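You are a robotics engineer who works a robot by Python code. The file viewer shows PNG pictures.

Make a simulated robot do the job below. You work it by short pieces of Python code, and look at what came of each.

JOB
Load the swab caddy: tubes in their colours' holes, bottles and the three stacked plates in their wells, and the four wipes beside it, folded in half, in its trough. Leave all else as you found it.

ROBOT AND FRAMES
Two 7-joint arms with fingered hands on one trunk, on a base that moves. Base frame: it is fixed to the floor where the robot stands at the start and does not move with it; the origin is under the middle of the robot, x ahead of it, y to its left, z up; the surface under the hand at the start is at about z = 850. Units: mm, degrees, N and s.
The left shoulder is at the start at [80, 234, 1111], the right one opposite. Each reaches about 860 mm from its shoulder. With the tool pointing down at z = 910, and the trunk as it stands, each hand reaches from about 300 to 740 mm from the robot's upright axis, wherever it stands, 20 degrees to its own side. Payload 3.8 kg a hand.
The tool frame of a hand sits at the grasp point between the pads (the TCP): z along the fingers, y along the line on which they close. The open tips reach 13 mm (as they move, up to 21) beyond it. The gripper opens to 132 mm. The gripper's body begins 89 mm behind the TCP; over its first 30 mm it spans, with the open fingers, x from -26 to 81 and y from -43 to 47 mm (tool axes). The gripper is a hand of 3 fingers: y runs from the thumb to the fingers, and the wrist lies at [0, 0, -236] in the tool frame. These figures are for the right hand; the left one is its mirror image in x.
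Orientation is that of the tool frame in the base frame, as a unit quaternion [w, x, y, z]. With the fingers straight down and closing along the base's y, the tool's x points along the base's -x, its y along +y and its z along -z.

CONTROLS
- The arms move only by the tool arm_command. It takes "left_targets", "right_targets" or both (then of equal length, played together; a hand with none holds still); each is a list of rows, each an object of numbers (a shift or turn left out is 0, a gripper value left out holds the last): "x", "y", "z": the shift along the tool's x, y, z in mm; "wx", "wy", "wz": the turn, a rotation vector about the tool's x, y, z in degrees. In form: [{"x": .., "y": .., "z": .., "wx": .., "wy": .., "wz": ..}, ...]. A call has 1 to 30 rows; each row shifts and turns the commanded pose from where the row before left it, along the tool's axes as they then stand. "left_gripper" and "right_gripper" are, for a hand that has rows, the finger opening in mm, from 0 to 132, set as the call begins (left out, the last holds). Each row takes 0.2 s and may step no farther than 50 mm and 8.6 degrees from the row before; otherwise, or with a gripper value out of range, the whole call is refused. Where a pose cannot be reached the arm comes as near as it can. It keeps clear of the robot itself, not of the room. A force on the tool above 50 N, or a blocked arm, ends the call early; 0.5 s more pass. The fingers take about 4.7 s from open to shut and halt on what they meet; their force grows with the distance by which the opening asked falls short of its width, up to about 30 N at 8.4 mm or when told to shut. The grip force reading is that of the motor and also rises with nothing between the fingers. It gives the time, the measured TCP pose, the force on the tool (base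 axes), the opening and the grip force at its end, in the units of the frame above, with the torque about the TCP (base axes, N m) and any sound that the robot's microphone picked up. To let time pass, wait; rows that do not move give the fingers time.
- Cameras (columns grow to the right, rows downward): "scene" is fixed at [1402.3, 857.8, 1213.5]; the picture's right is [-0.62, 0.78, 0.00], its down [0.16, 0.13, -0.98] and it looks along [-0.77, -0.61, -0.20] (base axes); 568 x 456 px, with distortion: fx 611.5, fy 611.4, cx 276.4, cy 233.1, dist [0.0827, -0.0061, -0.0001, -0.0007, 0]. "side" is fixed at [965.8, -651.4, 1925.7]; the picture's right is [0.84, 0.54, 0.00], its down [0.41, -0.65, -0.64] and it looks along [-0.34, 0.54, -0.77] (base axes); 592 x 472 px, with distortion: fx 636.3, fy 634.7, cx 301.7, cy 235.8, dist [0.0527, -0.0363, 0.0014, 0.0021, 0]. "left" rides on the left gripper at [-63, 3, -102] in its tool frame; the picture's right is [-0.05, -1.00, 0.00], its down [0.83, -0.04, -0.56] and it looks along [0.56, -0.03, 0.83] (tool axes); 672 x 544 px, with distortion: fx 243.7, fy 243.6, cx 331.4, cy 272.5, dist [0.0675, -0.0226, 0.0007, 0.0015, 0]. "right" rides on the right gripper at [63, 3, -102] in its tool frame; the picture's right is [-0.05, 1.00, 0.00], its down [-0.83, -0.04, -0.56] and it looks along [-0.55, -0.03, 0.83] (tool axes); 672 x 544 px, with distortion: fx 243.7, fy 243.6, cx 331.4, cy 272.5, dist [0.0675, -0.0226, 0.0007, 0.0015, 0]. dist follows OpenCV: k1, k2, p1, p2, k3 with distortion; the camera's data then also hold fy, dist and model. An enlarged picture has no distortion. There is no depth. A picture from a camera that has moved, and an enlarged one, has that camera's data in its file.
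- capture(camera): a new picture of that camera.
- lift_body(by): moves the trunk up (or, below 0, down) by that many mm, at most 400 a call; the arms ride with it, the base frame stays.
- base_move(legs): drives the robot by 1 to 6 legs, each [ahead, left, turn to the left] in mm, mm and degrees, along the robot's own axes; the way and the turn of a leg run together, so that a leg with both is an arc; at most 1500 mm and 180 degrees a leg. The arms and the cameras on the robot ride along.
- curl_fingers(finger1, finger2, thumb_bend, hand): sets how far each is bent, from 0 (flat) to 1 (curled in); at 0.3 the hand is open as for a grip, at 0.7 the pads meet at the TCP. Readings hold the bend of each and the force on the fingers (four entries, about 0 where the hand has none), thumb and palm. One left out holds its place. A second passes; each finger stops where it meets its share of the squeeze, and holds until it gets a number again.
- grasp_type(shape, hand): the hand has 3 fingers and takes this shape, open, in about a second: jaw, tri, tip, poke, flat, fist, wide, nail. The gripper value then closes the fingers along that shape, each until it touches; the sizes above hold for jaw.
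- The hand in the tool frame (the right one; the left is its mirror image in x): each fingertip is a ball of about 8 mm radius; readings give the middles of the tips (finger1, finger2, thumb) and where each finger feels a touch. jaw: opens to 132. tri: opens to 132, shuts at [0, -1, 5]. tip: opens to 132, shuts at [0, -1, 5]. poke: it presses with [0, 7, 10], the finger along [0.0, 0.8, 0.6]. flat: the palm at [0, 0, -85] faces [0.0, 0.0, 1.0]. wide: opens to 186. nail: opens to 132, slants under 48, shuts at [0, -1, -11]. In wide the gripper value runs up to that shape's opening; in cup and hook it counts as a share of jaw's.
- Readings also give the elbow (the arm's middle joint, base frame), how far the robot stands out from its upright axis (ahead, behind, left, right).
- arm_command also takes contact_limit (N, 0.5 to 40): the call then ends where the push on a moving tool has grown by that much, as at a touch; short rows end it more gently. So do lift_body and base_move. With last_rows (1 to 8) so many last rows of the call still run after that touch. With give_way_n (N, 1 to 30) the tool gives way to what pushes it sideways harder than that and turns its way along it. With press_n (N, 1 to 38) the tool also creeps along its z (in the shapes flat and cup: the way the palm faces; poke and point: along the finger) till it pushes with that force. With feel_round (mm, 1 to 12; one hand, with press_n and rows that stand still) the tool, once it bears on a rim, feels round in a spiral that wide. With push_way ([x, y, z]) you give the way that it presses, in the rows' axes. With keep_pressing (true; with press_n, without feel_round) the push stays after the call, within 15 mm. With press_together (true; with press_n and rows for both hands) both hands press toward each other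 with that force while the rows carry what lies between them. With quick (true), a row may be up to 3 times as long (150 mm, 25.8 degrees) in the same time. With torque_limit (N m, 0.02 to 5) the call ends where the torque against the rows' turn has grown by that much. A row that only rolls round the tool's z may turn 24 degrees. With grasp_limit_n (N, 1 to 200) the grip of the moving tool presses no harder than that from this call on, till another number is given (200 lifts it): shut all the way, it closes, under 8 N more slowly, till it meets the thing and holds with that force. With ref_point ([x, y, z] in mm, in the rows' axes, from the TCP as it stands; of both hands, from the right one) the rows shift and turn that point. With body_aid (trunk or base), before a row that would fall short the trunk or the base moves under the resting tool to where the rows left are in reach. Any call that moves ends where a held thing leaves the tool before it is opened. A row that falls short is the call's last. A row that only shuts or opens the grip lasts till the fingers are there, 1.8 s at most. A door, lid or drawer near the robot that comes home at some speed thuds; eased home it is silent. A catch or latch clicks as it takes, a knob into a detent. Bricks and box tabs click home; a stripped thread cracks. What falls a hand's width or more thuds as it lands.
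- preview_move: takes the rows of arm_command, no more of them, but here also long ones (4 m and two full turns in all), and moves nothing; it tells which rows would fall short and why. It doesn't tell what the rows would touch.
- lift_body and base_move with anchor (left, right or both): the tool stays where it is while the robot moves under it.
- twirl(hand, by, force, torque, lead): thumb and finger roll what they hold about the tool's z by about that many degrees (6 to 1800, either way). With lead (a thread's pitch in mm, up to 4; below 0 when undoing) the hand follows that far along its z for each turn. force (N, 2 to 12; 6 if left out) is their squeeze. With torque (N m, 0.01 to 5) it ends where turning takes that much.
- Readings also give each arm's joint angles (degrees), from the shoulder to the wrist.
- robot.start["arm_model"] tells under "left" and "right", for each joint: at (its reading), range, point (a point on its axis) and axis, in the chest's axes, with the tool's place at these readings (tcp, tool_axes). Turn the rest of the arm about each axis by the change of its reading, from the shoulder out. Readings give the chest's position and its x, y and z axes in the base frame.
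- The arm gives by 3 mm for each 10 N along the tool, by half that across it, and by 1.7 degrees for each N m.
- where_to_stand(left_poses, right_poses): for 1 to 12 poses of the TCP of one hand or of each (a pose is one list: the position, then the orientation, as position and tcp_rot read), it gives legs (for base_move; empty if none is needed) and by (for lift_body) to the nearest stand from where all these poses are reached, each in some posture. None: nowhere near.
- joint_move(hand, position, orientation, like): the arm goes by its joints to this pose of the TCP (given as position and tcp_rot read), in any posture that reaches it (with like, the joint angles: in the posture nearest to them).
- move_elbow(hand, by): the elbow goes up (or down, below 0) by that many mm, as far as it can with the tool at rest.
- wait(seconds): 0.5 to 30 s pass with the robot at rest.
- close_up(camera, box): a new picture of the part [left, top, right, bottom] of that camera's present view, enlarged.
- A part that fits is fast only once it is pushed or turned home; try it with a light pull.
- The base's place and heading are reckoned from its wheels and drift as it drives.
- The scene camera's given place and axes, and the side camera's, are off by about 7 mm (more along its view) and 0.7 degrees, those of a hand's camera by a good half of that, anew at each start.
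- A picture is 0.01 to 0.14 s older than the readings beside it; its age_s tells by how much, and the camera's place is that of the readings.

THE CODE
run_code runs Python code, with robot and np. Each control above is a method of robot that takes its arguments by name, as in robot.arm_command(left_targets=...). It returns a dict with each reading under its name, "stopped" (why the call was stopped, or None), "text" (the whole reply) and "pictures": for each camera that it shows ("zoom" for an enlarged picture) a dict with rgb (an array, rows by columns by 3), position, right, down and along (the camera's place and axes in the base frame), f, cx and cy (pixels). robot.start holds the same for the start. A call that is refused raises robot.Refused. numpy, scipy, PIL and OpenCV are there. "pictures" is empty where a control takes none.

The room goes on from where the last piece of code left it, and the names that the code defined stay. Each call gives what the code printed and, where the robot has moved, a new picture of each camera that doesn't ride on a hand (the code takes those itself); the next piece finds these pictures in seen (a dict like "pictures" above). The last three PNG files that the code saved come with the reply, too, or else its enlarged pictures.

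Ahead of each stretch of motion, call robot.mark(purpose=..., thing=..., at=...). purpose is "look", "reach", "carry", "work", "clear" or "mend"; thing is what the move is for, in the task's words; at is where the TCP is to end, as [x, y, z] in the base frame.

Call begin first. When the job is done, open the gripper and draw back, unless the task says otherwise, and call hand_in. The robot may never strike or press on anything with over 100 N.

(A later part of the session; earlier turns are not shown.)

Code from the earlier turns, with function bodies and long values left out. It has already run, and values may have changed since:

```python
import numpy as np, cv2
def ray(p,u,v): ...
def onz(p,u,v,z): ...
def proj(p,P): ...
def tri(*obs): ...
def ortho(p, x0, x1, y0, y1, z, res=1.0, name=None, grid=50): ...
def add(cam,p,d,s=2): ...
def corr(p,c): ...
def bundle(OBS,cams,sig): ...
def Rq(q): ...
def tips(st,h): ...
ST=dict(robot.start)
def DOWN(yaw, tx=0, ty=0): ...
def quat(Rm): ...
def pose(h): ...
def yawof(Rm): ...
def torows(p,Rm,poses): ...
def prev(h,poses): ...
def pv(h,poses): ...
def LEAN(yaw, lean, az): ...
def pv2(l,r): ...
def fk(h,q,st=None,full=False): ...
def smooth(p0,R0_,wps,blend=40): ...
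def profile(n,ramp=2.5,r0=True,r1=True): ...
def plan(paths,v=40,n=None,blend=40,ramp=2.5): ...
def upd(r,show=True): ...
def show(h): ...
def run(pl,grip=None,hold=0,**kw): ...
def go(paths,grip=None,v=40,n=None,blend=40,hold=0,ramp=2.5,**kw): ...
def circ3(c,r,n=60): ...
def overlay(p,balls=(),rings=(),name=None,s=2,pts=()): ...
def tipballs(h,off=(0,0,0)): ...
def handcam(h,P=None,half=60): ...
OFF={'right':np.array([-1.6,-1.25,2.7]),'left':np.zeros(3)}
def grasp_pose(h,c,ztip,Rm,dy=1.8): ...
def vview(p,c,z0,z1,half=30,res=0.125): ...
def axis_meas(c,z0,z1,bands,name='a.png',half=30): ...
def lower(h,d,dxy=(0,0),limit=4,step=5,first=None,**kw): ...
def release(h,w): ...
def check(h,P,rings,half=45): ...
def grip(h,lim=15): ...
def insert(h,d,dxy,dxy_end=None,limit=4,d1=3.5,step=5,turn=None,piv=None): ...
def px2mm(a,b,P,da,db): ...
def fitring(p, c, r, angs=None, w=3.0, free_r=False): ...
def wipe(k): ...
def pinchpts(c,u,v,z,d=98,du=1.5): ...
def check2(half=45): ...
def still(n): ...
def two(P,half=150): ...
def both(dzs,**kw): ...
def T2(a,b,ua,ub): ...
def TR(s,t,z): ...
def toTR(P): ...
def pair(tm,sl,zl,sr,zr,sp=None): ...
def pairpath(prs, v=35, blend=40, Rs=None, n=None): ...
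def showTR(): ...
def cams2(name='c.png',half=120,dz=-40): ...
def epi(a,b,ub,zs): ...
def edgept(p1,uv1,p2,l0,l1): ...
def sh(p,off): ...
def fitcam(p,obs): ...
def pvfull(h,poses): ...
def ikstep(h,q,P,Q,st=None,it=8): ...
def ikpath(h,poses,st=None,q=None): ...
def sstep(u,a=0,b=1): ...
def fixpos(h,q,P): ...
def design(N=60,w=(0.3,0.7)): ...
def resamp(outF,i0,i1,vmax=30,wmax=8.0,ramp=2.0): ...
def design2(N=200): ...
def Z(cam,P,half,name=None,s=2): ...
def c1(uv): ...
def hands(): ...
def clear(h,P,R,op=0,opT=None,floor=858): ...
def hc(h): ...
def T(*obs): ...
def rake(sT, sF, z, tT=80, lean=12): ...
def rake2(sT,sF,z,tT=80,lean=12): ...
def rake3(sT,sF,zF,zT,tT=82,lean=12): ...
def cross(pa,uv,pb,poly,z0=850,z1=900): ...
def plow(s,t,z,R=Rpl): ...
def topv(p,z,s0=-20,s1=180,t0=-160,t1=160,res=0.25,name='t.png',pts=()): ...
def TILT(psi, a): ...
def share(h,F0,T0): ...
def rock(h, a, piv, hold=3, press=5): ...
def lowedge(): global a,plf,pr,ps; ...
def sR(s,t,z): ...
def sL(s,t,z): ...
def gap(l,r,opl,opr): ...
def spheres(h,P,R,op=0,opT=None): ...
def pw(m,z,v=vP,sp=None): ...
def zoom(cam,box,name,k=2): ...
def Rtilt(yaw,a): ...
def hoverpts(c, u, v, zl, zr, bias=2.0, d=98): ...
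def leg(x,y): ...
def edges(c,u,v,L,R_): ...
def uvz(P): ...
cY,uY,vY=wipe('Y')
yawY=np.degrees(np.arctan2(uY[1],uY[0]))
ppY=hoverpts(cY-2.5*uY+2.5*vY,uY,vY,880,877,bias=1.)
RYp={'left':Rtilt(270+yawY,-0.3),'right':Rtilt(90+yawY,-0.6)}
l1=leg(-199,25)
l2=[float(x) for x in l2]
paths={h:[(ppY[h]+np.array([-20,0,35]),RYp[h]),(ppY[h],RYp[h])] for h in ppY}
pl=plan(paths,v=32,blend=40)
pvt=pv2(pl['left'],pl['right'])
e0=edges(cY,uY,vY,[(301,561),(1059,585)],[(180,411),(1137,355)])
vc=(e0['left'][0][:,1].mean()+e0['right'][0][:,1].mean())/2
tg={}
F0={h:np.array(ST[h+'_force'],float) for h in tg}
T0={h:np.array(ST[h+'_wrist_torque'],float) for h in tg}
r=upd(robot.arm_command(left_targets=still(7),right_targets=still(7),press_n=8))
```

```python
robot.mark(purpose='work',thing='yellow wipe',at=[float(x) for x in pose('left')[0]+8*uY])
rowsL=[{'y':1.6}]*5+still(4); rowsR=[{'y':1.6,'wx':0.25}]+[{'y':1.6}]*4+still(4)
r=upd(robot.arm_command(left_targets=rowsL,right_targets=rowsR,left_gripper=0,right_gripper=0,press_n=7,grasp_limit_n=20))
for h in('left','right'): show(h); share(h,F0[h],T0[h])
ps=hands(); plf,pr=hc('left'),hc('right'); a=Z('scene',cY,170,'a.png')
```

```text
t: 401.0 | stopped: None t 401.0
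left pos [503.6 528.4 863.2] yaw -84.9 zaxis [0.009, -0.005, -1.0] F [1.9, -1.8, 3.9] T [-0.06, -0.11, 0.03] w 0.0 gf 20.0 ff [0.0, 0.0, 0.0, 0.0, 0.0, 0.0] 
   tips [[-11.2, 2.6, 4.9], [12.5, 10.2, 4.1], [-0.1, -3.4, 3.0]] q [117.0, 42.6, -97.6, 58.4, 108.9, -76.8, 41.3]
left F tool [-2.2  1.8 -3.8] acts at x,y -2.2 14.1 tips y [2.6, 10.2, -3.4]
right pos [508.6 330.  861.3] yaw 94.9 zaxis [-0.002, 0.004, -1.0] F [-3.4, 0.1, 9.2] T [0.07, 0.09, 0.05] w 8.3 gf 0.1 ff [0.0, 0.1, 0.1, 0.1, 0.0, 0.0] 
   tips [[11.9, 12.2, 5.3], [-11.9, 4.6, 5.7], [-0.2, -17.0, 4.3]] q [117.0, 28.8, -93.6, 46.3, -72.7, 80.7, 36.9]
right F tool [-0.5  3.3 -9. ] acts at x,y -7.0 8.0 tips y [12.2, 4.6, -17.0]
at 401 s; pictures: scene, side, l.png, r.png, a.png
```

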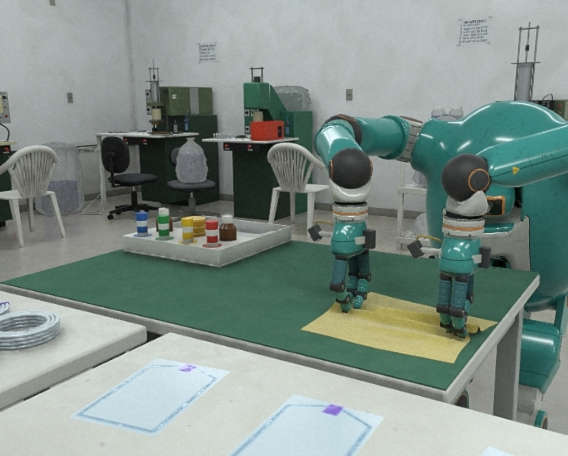

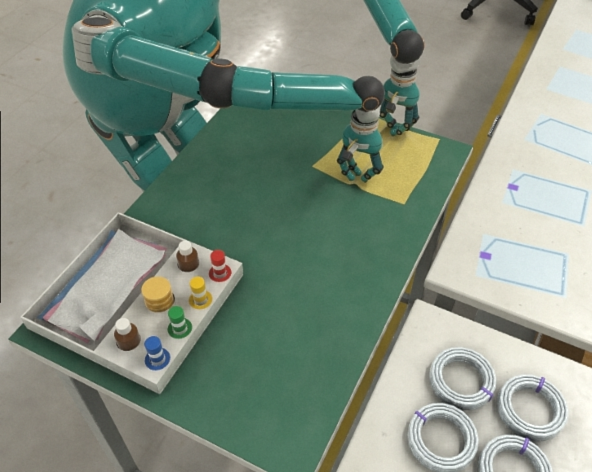

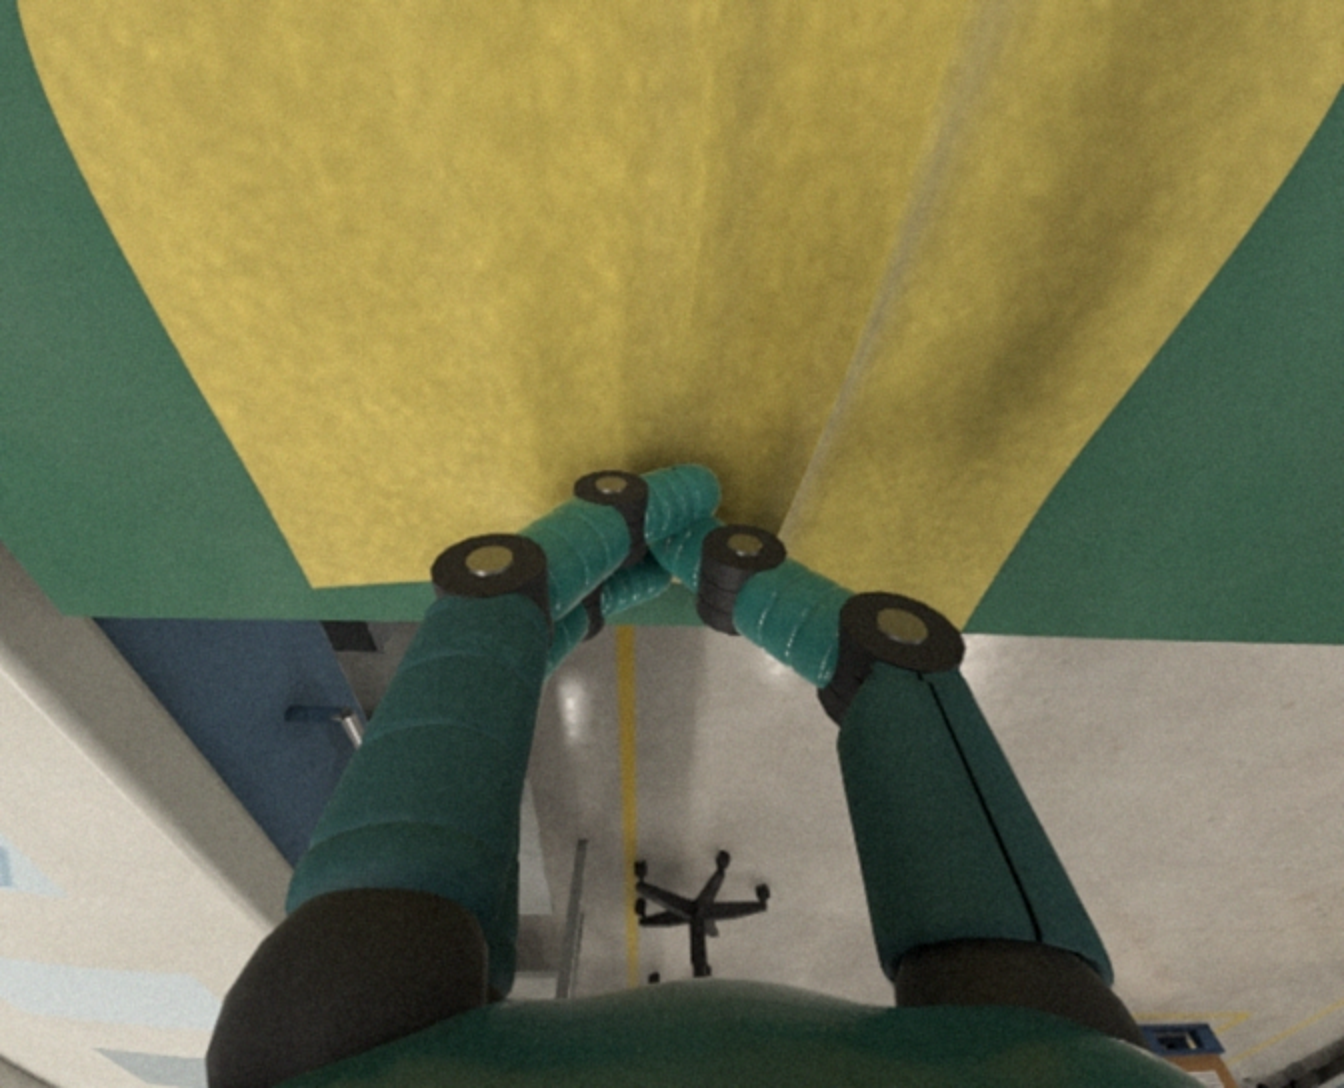

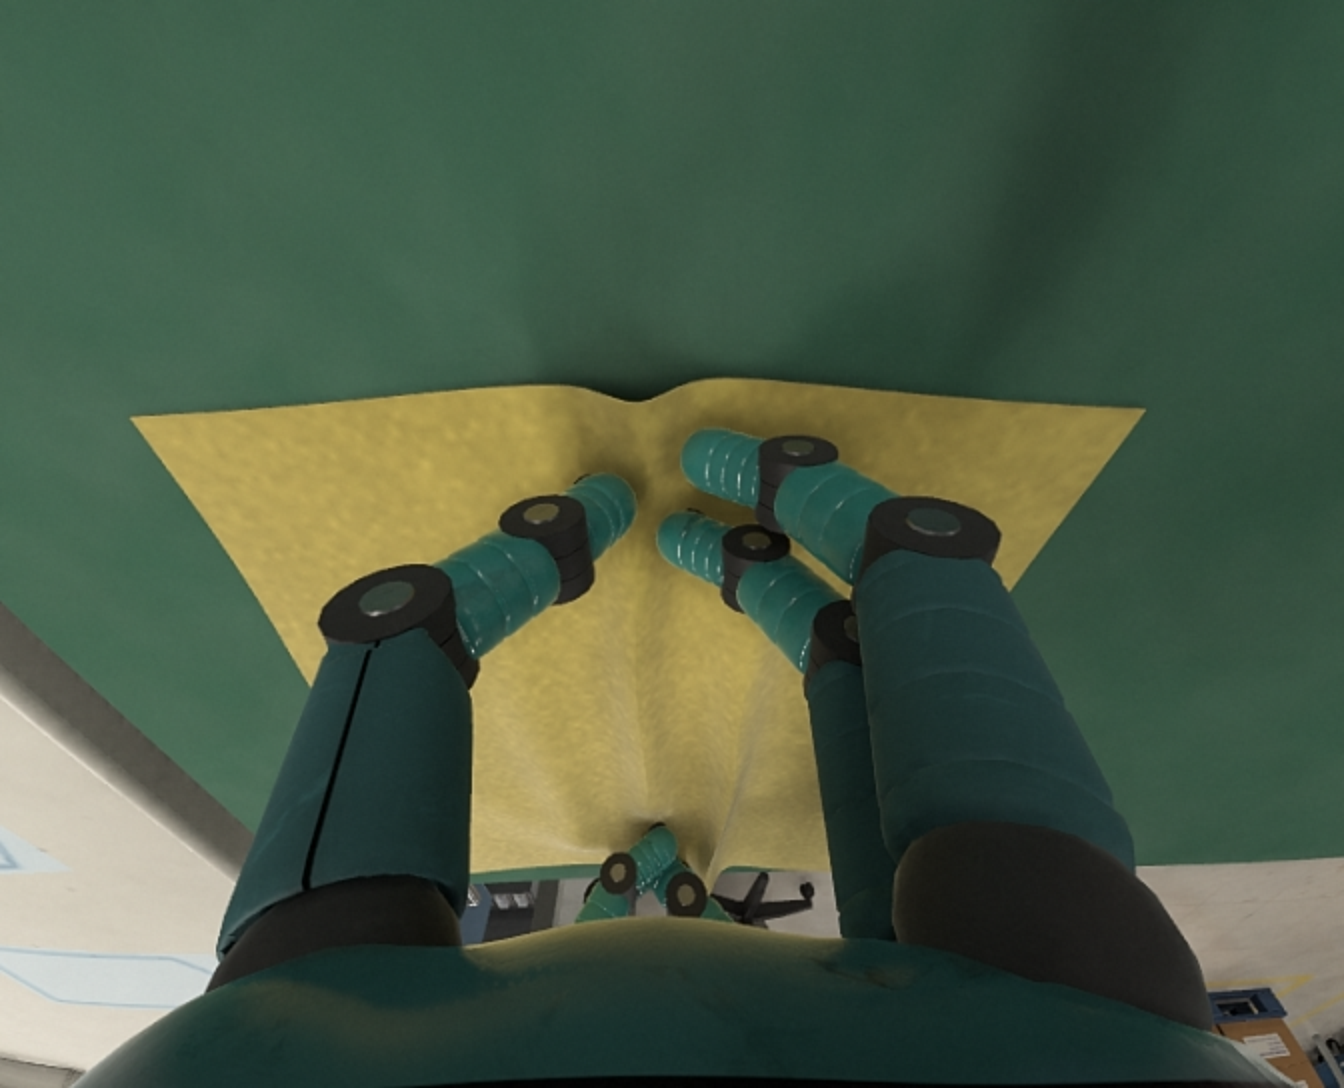

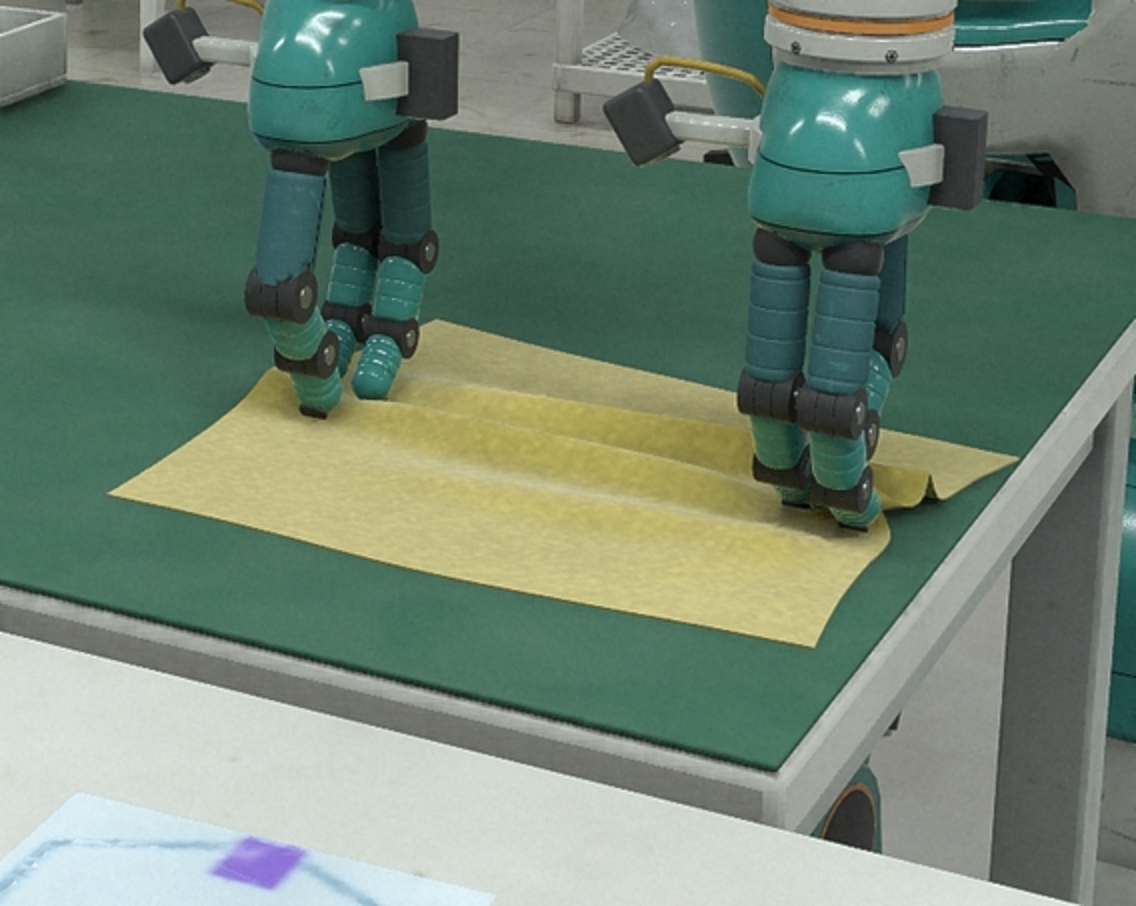

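```python
e1=edges(cY,uY,vY,[(313,588),(955,638)],[(131,417),(1145,409)])
a=Z('scene',pose('left')[0],60,'a.png'); b=Z('side',pose('left')[0],60,'b.png'); c=Z('side',pose('right')[0],60,'c.png')
```

```text
left edge [[105.9, 136.6], [-84.4, 144.9]] len 190.4 mid 10.8 tips [[6.2, 92.2, 857.4], [13.8, 115.9, 858.1], [0.2, 103.3, 859.2]] mid 5.1
right edge [[115.2, -118.3], [-120.8, -107.1]] len 236.3 mid -2.8 tips [[-22.9, -102.3, 858.5], [-15.2, -78.6, 858.2], [6.4, -90.4, 859.5]] mid -6.3
at 401 s; pictures: a.png, b.png, c.png
```

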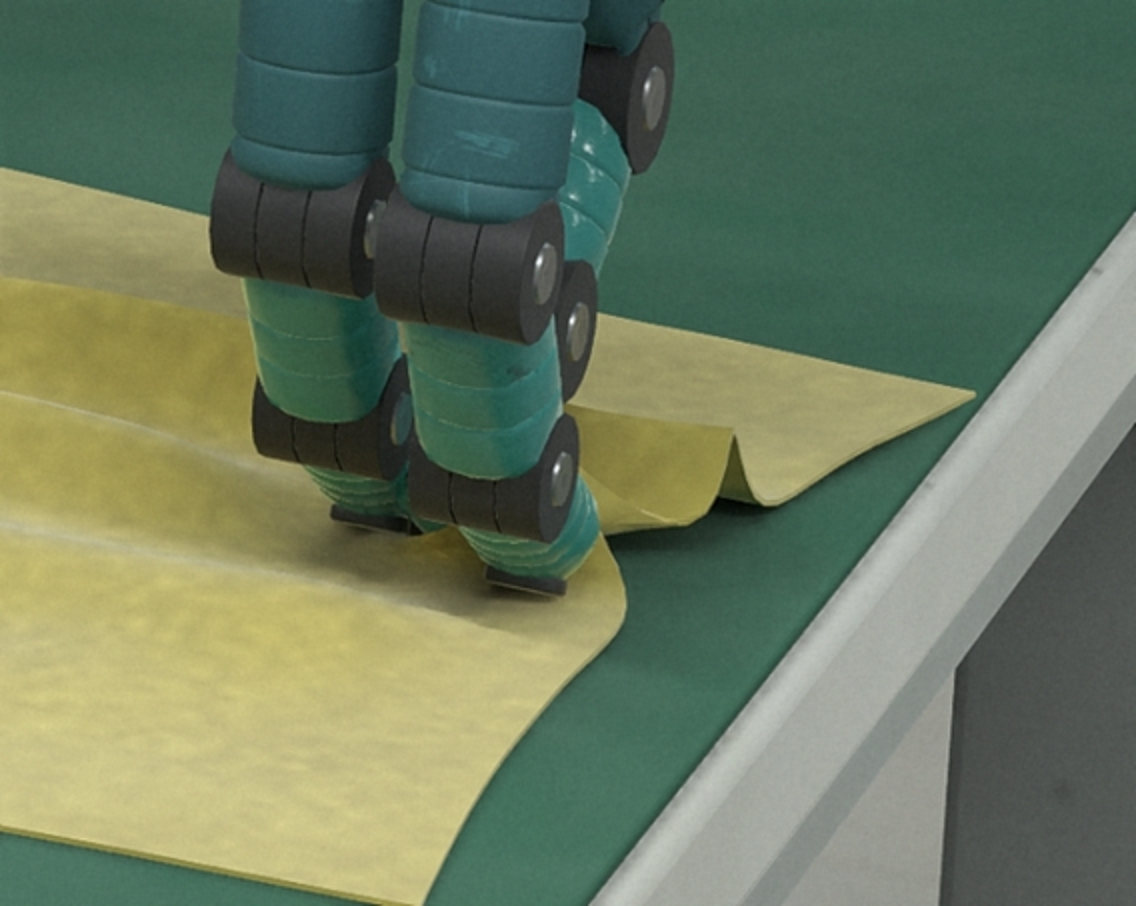

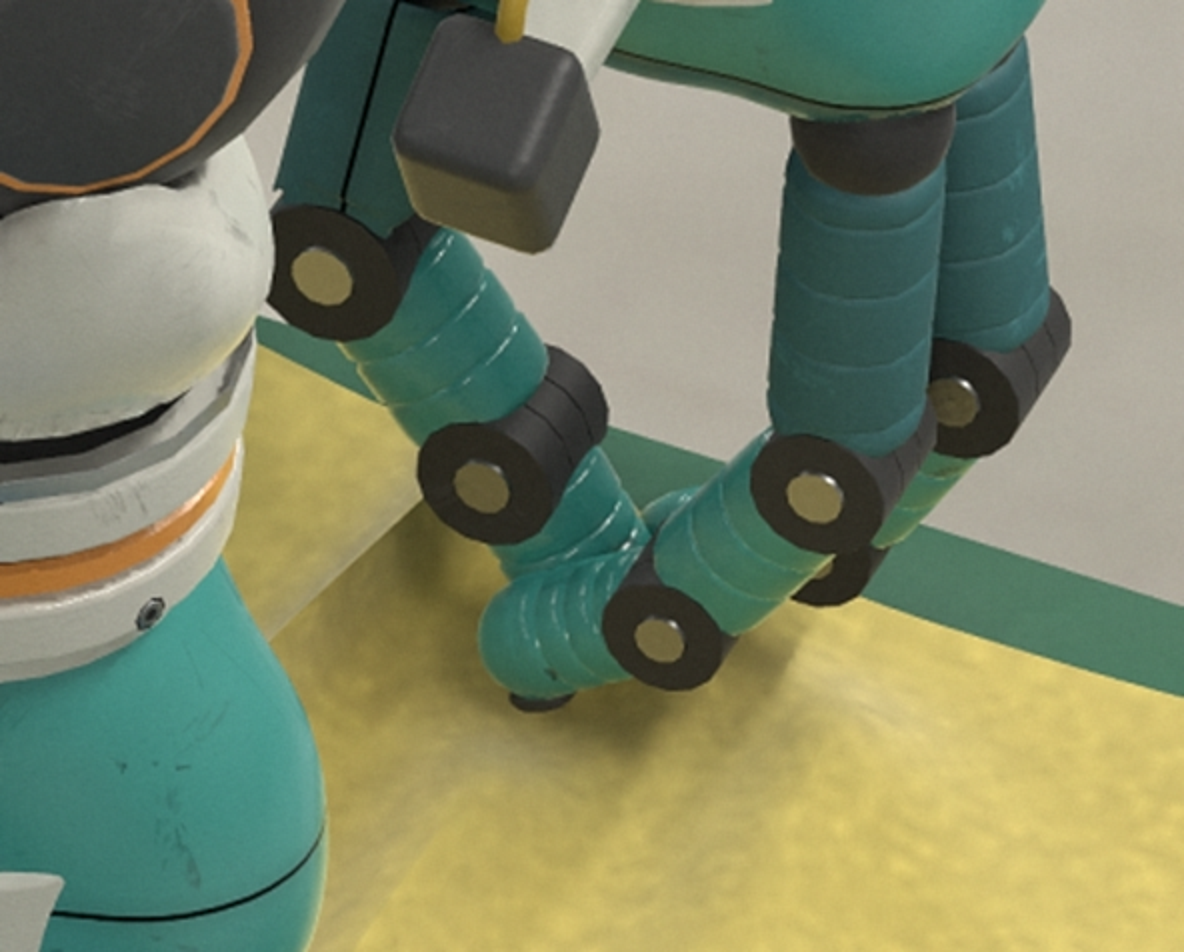

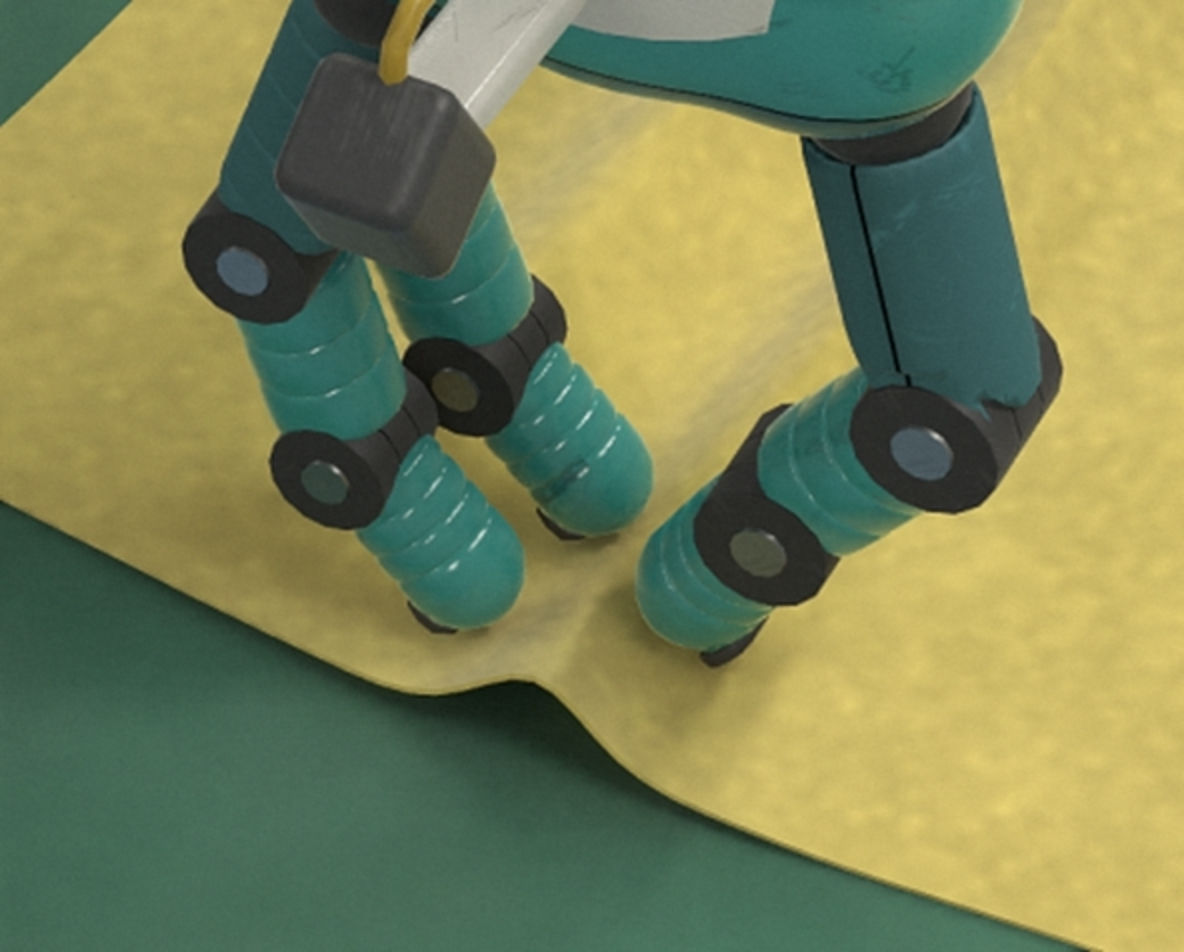

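```python
r=upd(robot.arm_command(right_targets=[{'wx':-0.15}]+still(5),right_gripper=0,press_n=6,grasp_limit_n=20))
for h in('left','right'): show(h); share(h,F0[h],T0[h])
ps=hands(); plf,pr=hc('left'),hc('right'); c=Z('side',pose('right')[0],60,'c.png')
```

```text
t: 402.7 | stopped: None t 402.7
left pos [503.4 529.1 861.3] yaw -84.9 zaxis [0.009, -0.002, -1.0] F [0.4, -2.1, 2.9] T [-0.02, -0.02, -0.01] w 0.0 gf 19.6 ff [0.1, 0.0, 0.0, 0.0, 0.1, 0.1] 
   tips [[-11.9, -2.5, 2.3], [11.7, 8.2, 3.0], [0.3, -0.3, 2.6]] q [116.9, 42.6, -97.7, 58.6, 108.8, -76.7, 41.4]
left F tool [-2.3  0.3 -2.8] acts at x,y 14.8 -4.7 tips y [-2.5, 8.2, -0.3]
right pos [509.8 330.8 860.4] yaw 94.9 zaxis [0.003, 0.006, -1.0] F [1.3, 1.3, 6.1] T [0.0, -0.04, -0.01] w 2.8 gf 19.8 ff [0.1, 0.0, 0.0, 0.0, 0.0, 0.0] 
   tips [[12.1, 5.1, 2.9], [-11.6, 0.9, 4.3], [-0.2, -8.2, 2.6]] q [117.0, 28.8, -93.6, 46.4, -72.8, 80.3, 37.1]
right F tool [-1.3 -1.5 -5.9] acts at x,y 4.7 1.8 tips y [5.1, 0.9, -8.2]
at 403 s; pictures: scene, side, l.png, r.png, c.png
```

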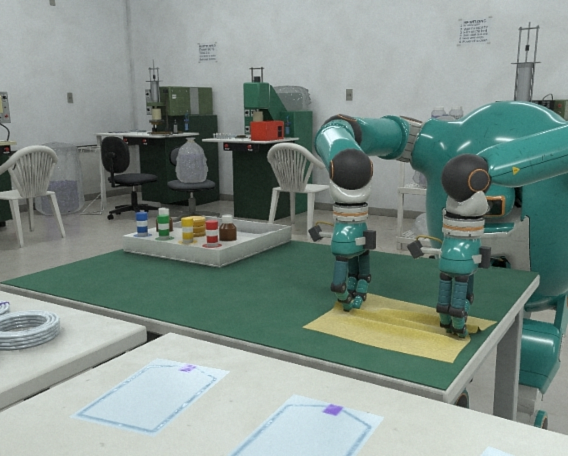

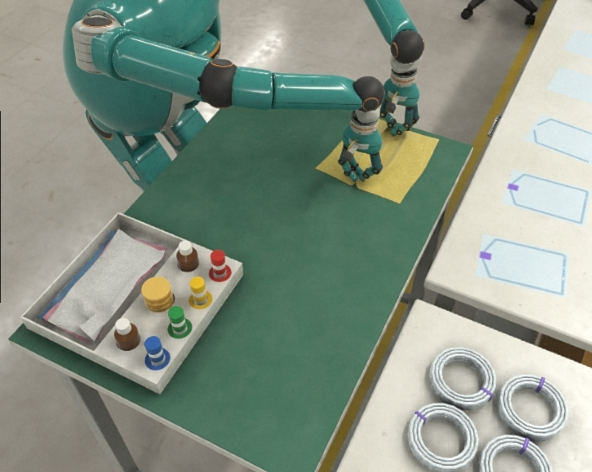

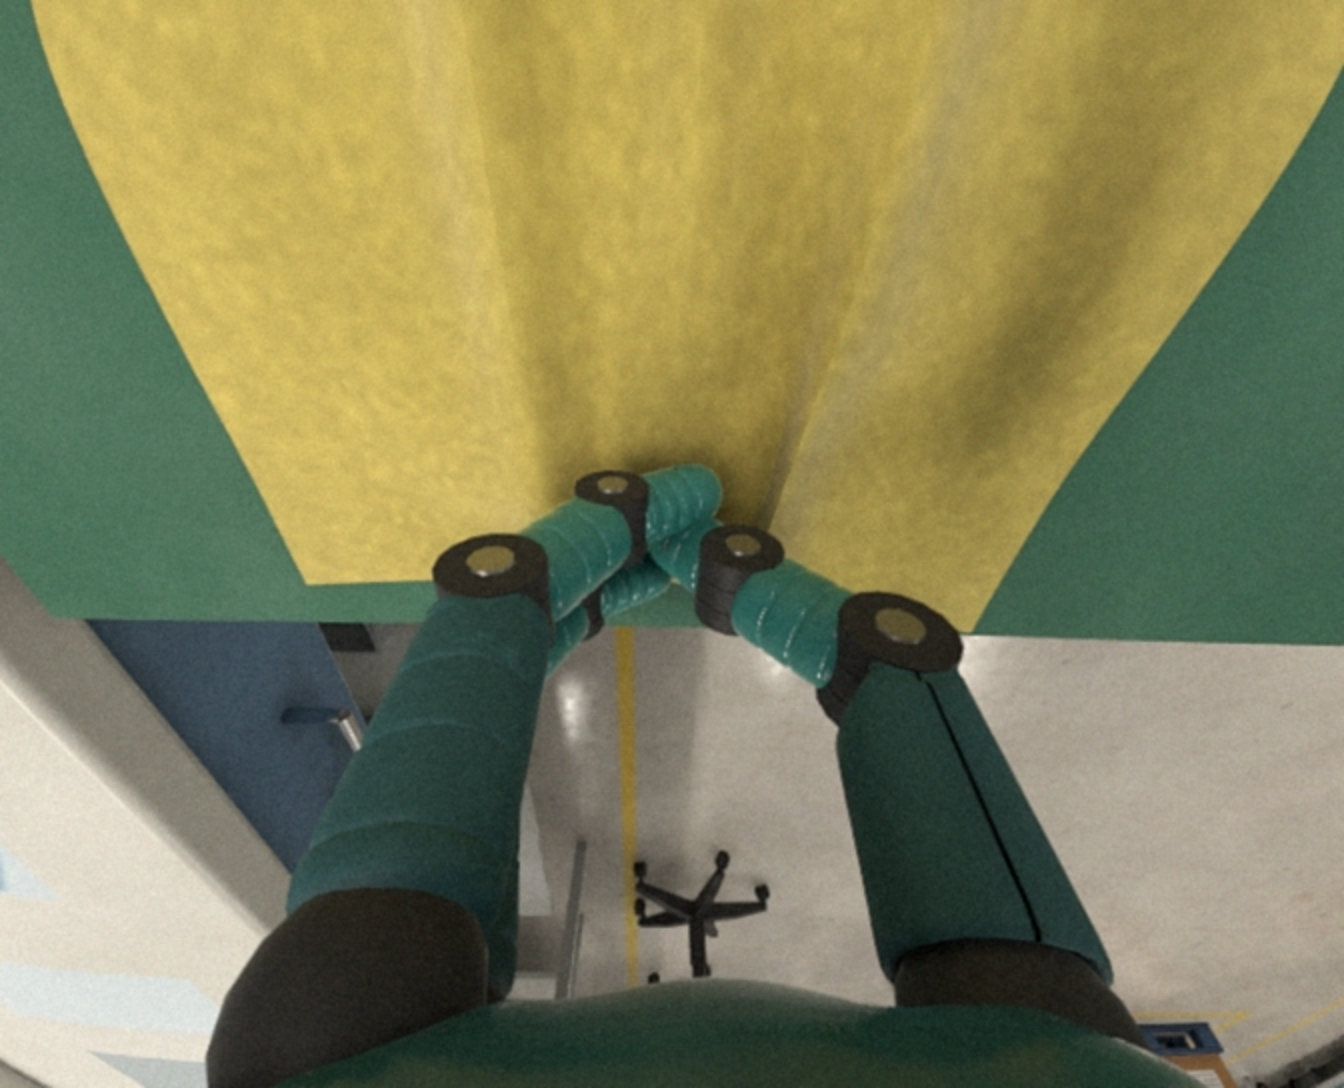

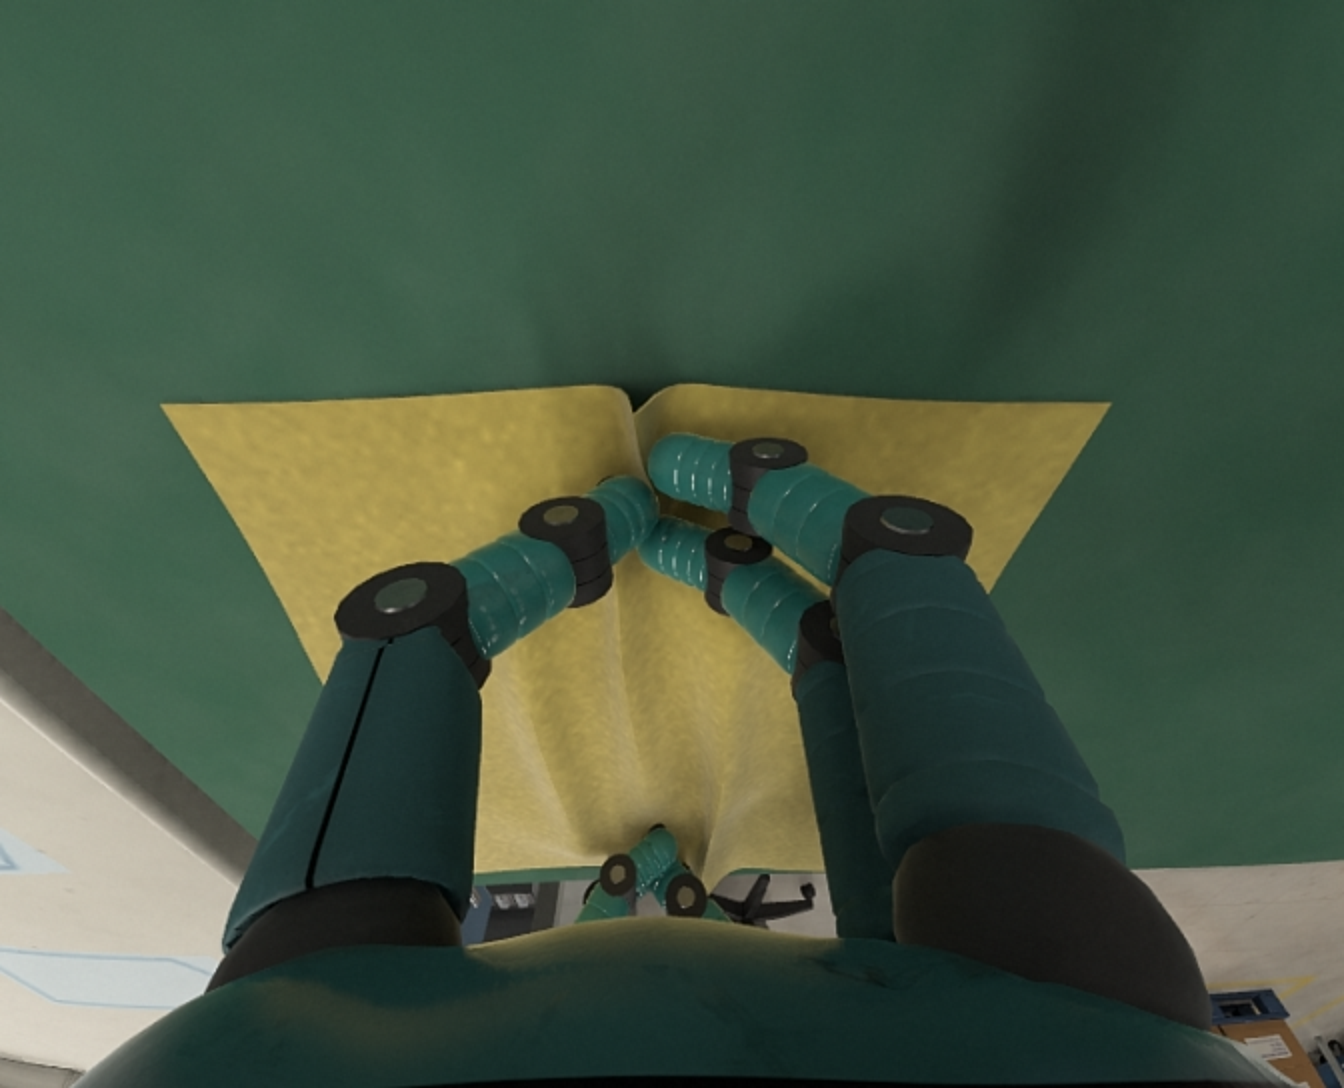

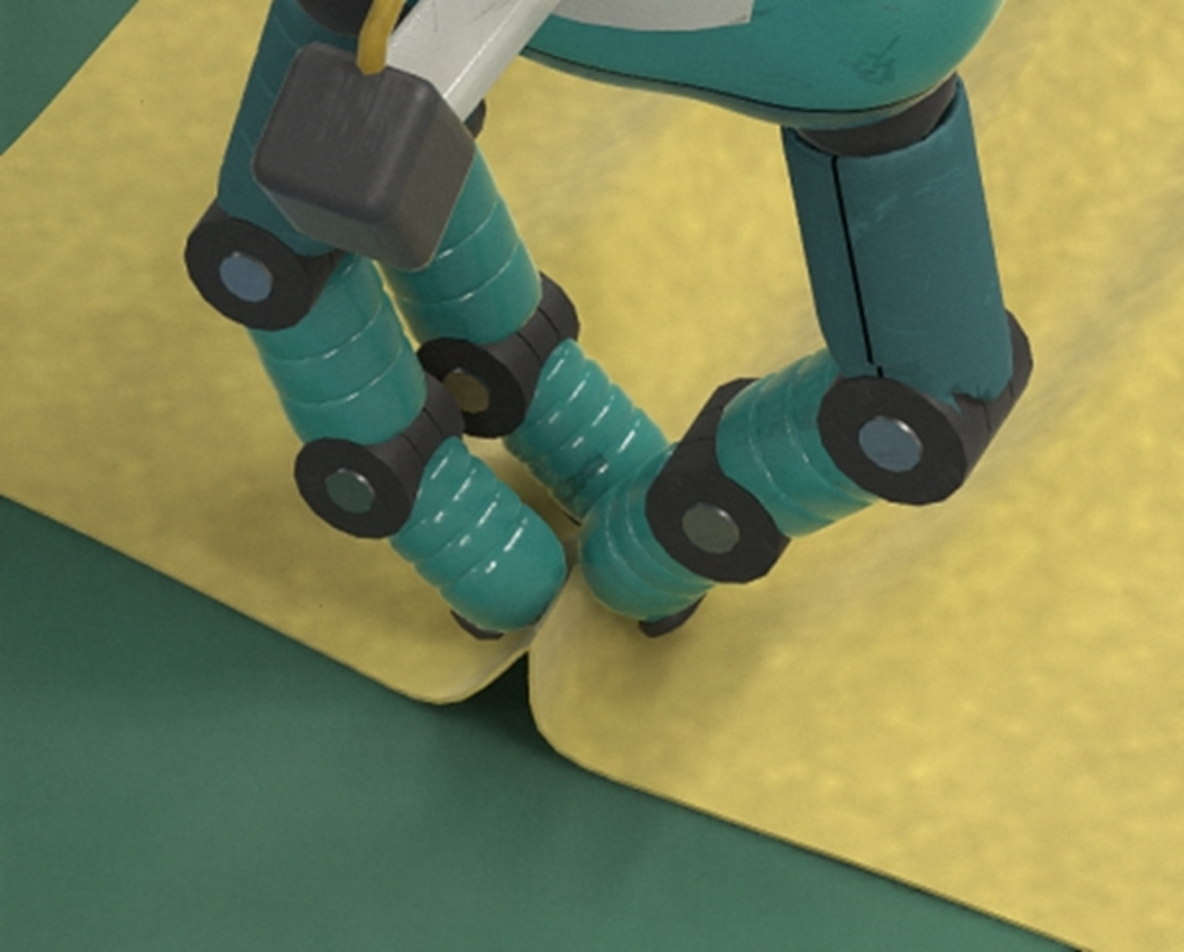

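```python
pL,pR=pose('left')[0]+OFF['left'],pose('right')[0]+OFF['right']; d0=np.linalg.norm((pL-pR)[:2]); print(d0)
m=(pL+pR)/2; SP=float(d0-10); vd=(pL-pR)*[1,1,0]/d0
prs=[pw(m,870,v=vd,sp=d0-2),pw(m,888,v=vd,sp=SP+2)]
pl=pairpath(prs,v=7,blend=4,Rs=[{'left':DOWN(275.3),'right':DOWN(95.3)}]*2); print(len(pl['left']),pv2(pl['left'],pl['right']))
robot.mark(purpose='carry',thing='yellow wipe',at=[float(x) for x in prs[-1]['left']])
r=run(pl); a=Z('scene',m+[0,0,15],150,'a.png'); ps=hands()
```

```text
194.36177607749937
7 every row is in reach
t: 404.6 | stopped: None t 404.6
left pos [503.9 526.4 887.7] yaw -84.8 zaxis [0.001, 0.004, -1.0] F [-0.3, -0.1, 0.0] T [0.0, -0.04, -0.01] w 0.0 gf 19.9 ff [0.1, 0.0, 0.1, 0.0, 0.1, 0.0] 
   tips [[-11.9, -2.5, 2.3], [11.7, 8.2, 3.0], [0.3, -0.3, 2.6]] q [119.0, 42.5, -96.6, 57.6, 109.2, -80.2, 41.3]
right pos [509.9 334.1 882. ] yaw 94.9 zaxis [-0.006, -0.0, -1.0] F [0.1, 0.0, 0.2] T [-0.01, 0.02, 0.01] w 0.0 gf 19.7 ff [0.0, 0.0, 0.1, 0.0, 0.0, 0.0] 
   tips [[12.1, 5.1, 2.9], [-11.5, -6.0, 1.9], [-0.5, -4.6, 0.7]] q [118.8, 28.4, -93.0, 45.1, -72.1, 83.0, 36.7]
at 406 s; pictures: scene, side, a.png, l.png, r.png
```

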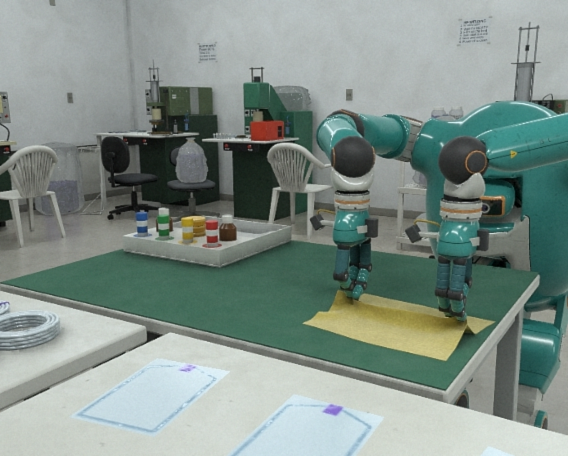

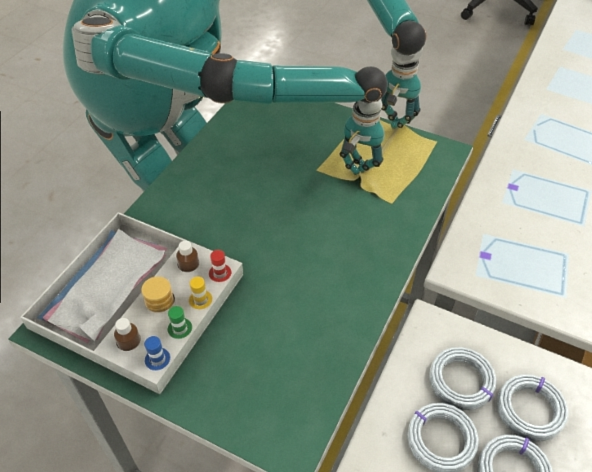

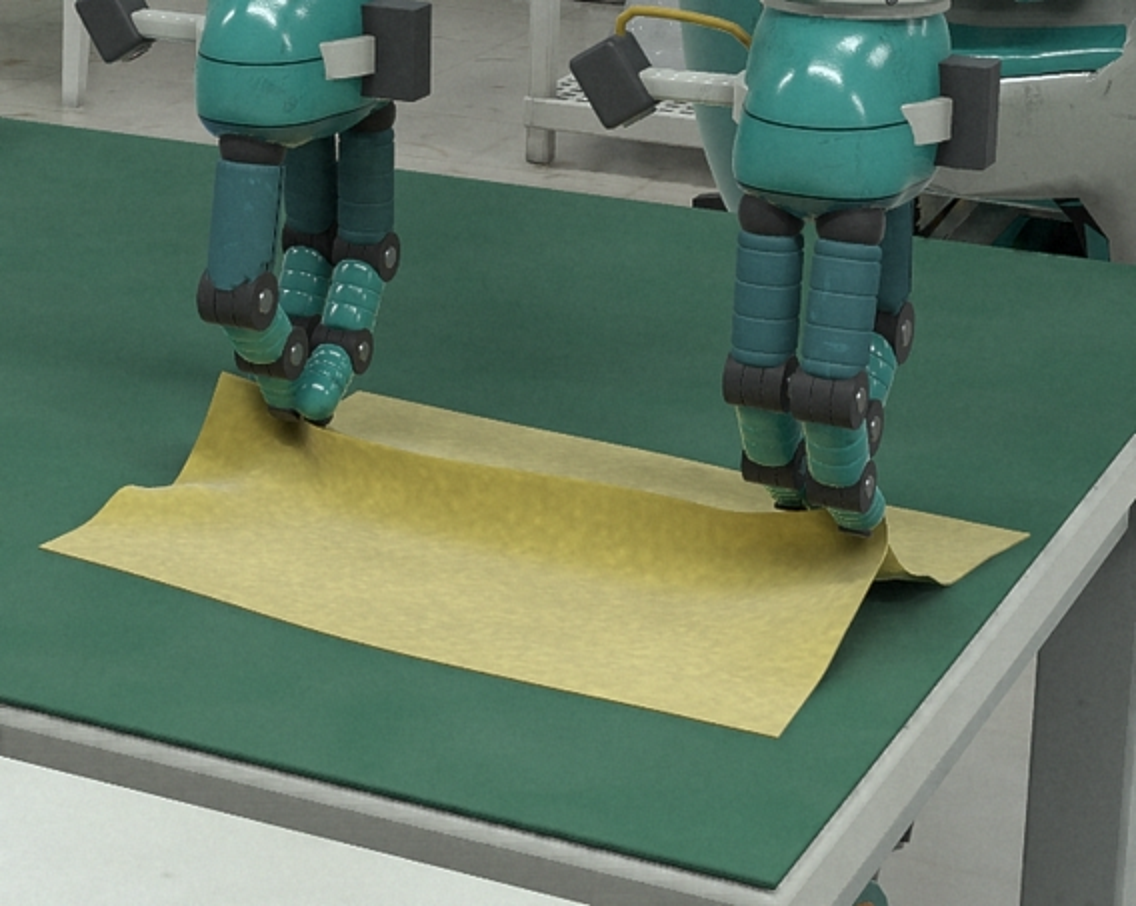

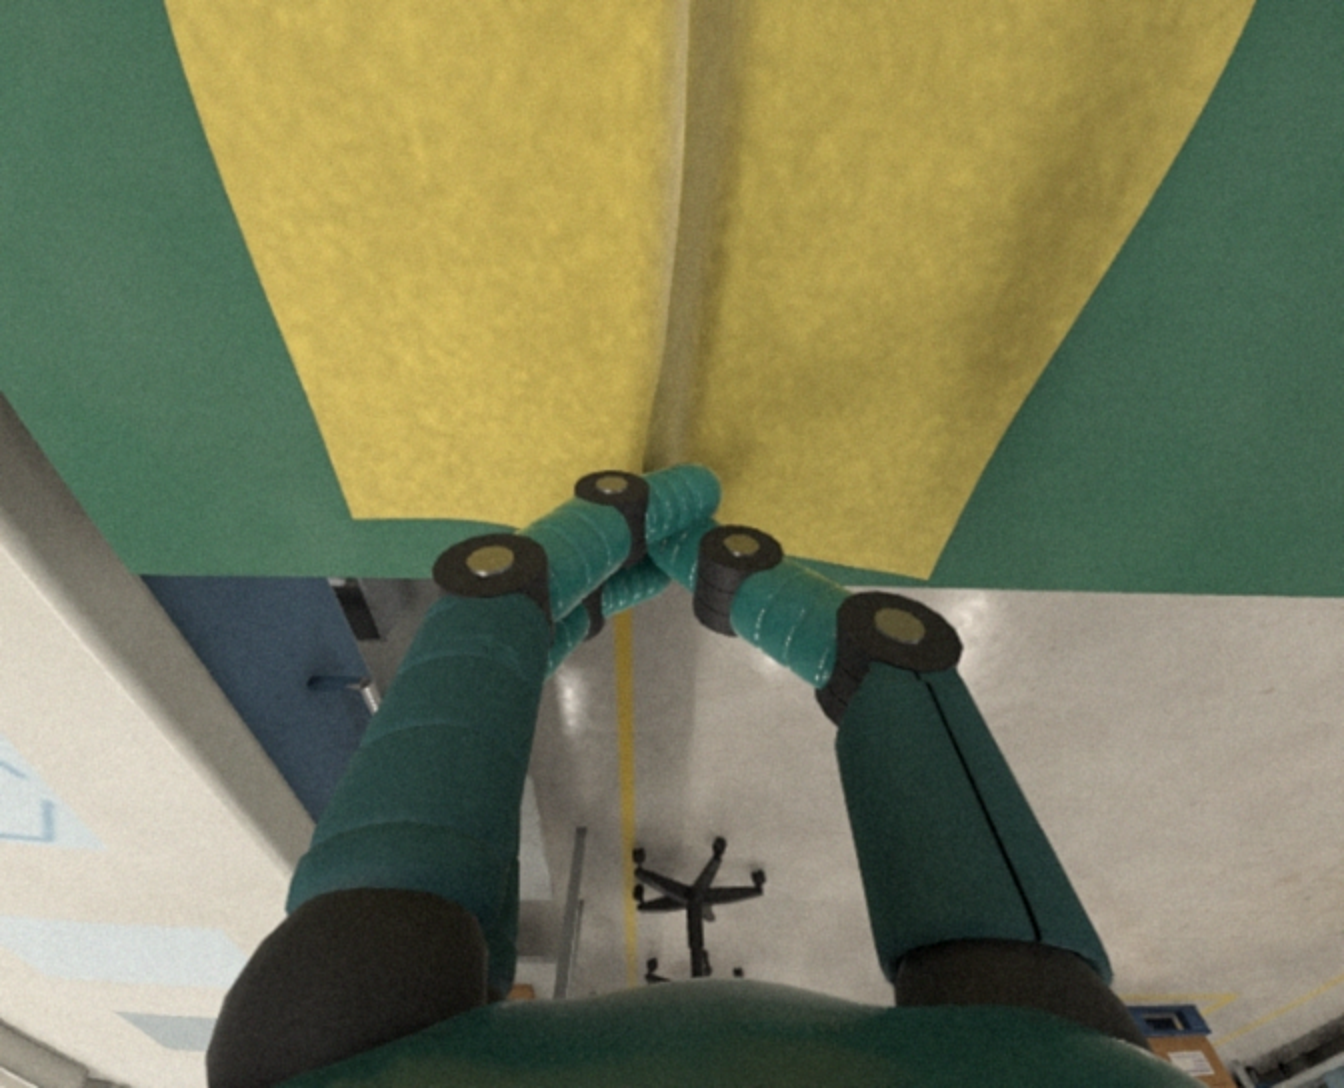

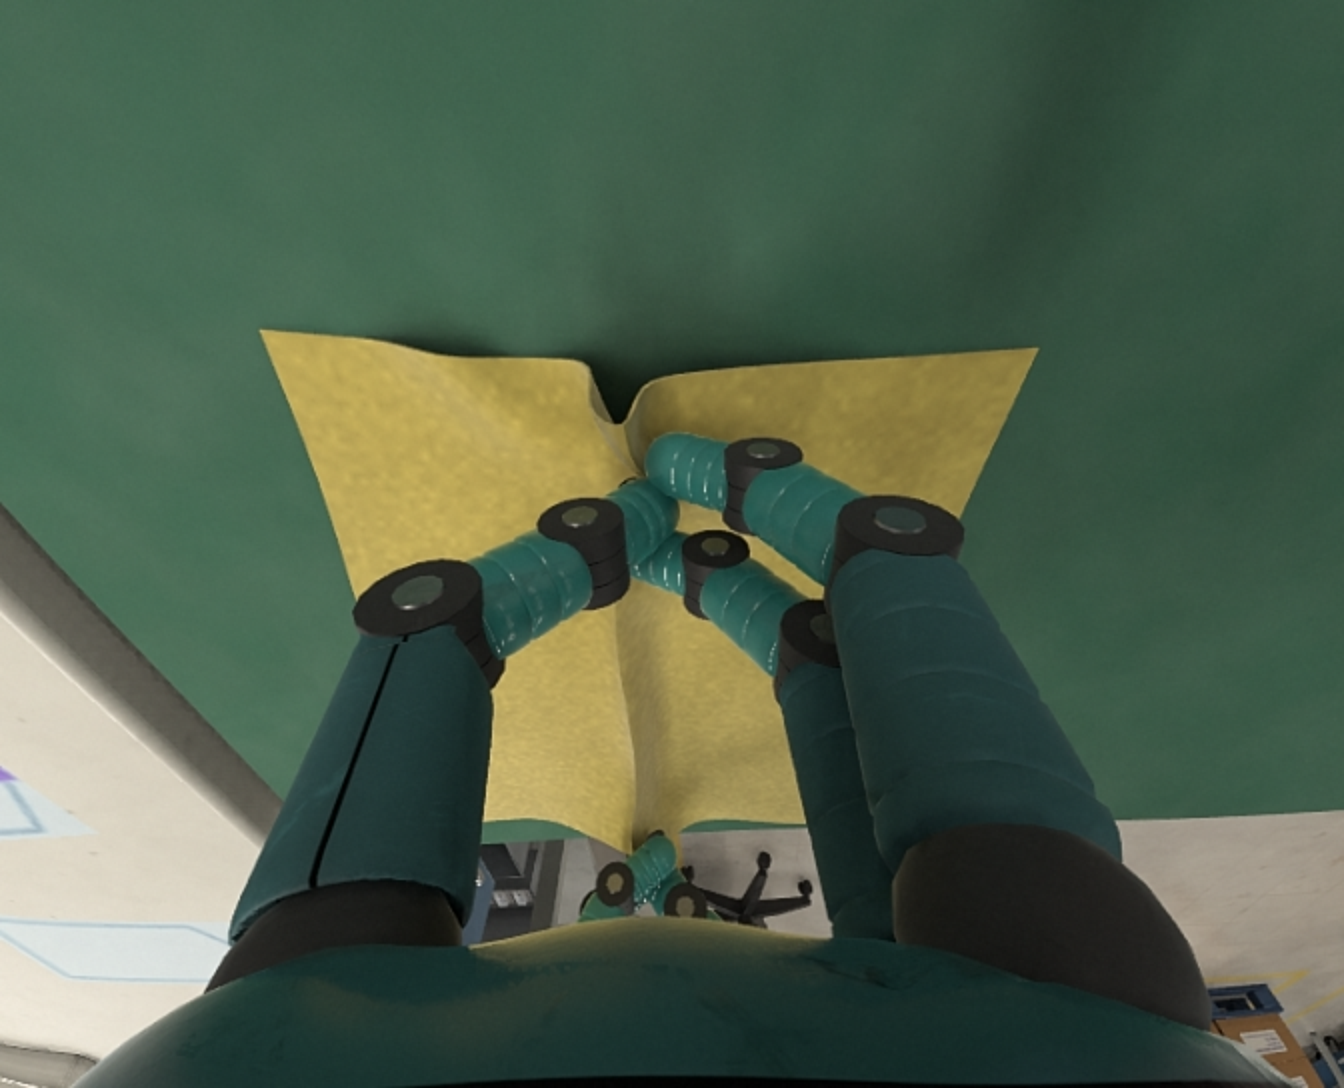

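```python
a=Z('scene',pose('left')[0],45,'a.png'); b=Z('scene',pose('right')[0],45,'b.png'); c=Z('side',pose('right')[0],50,'c.png')
```

```text
at 413 s; pictures: a.png, b.png, c.png
```

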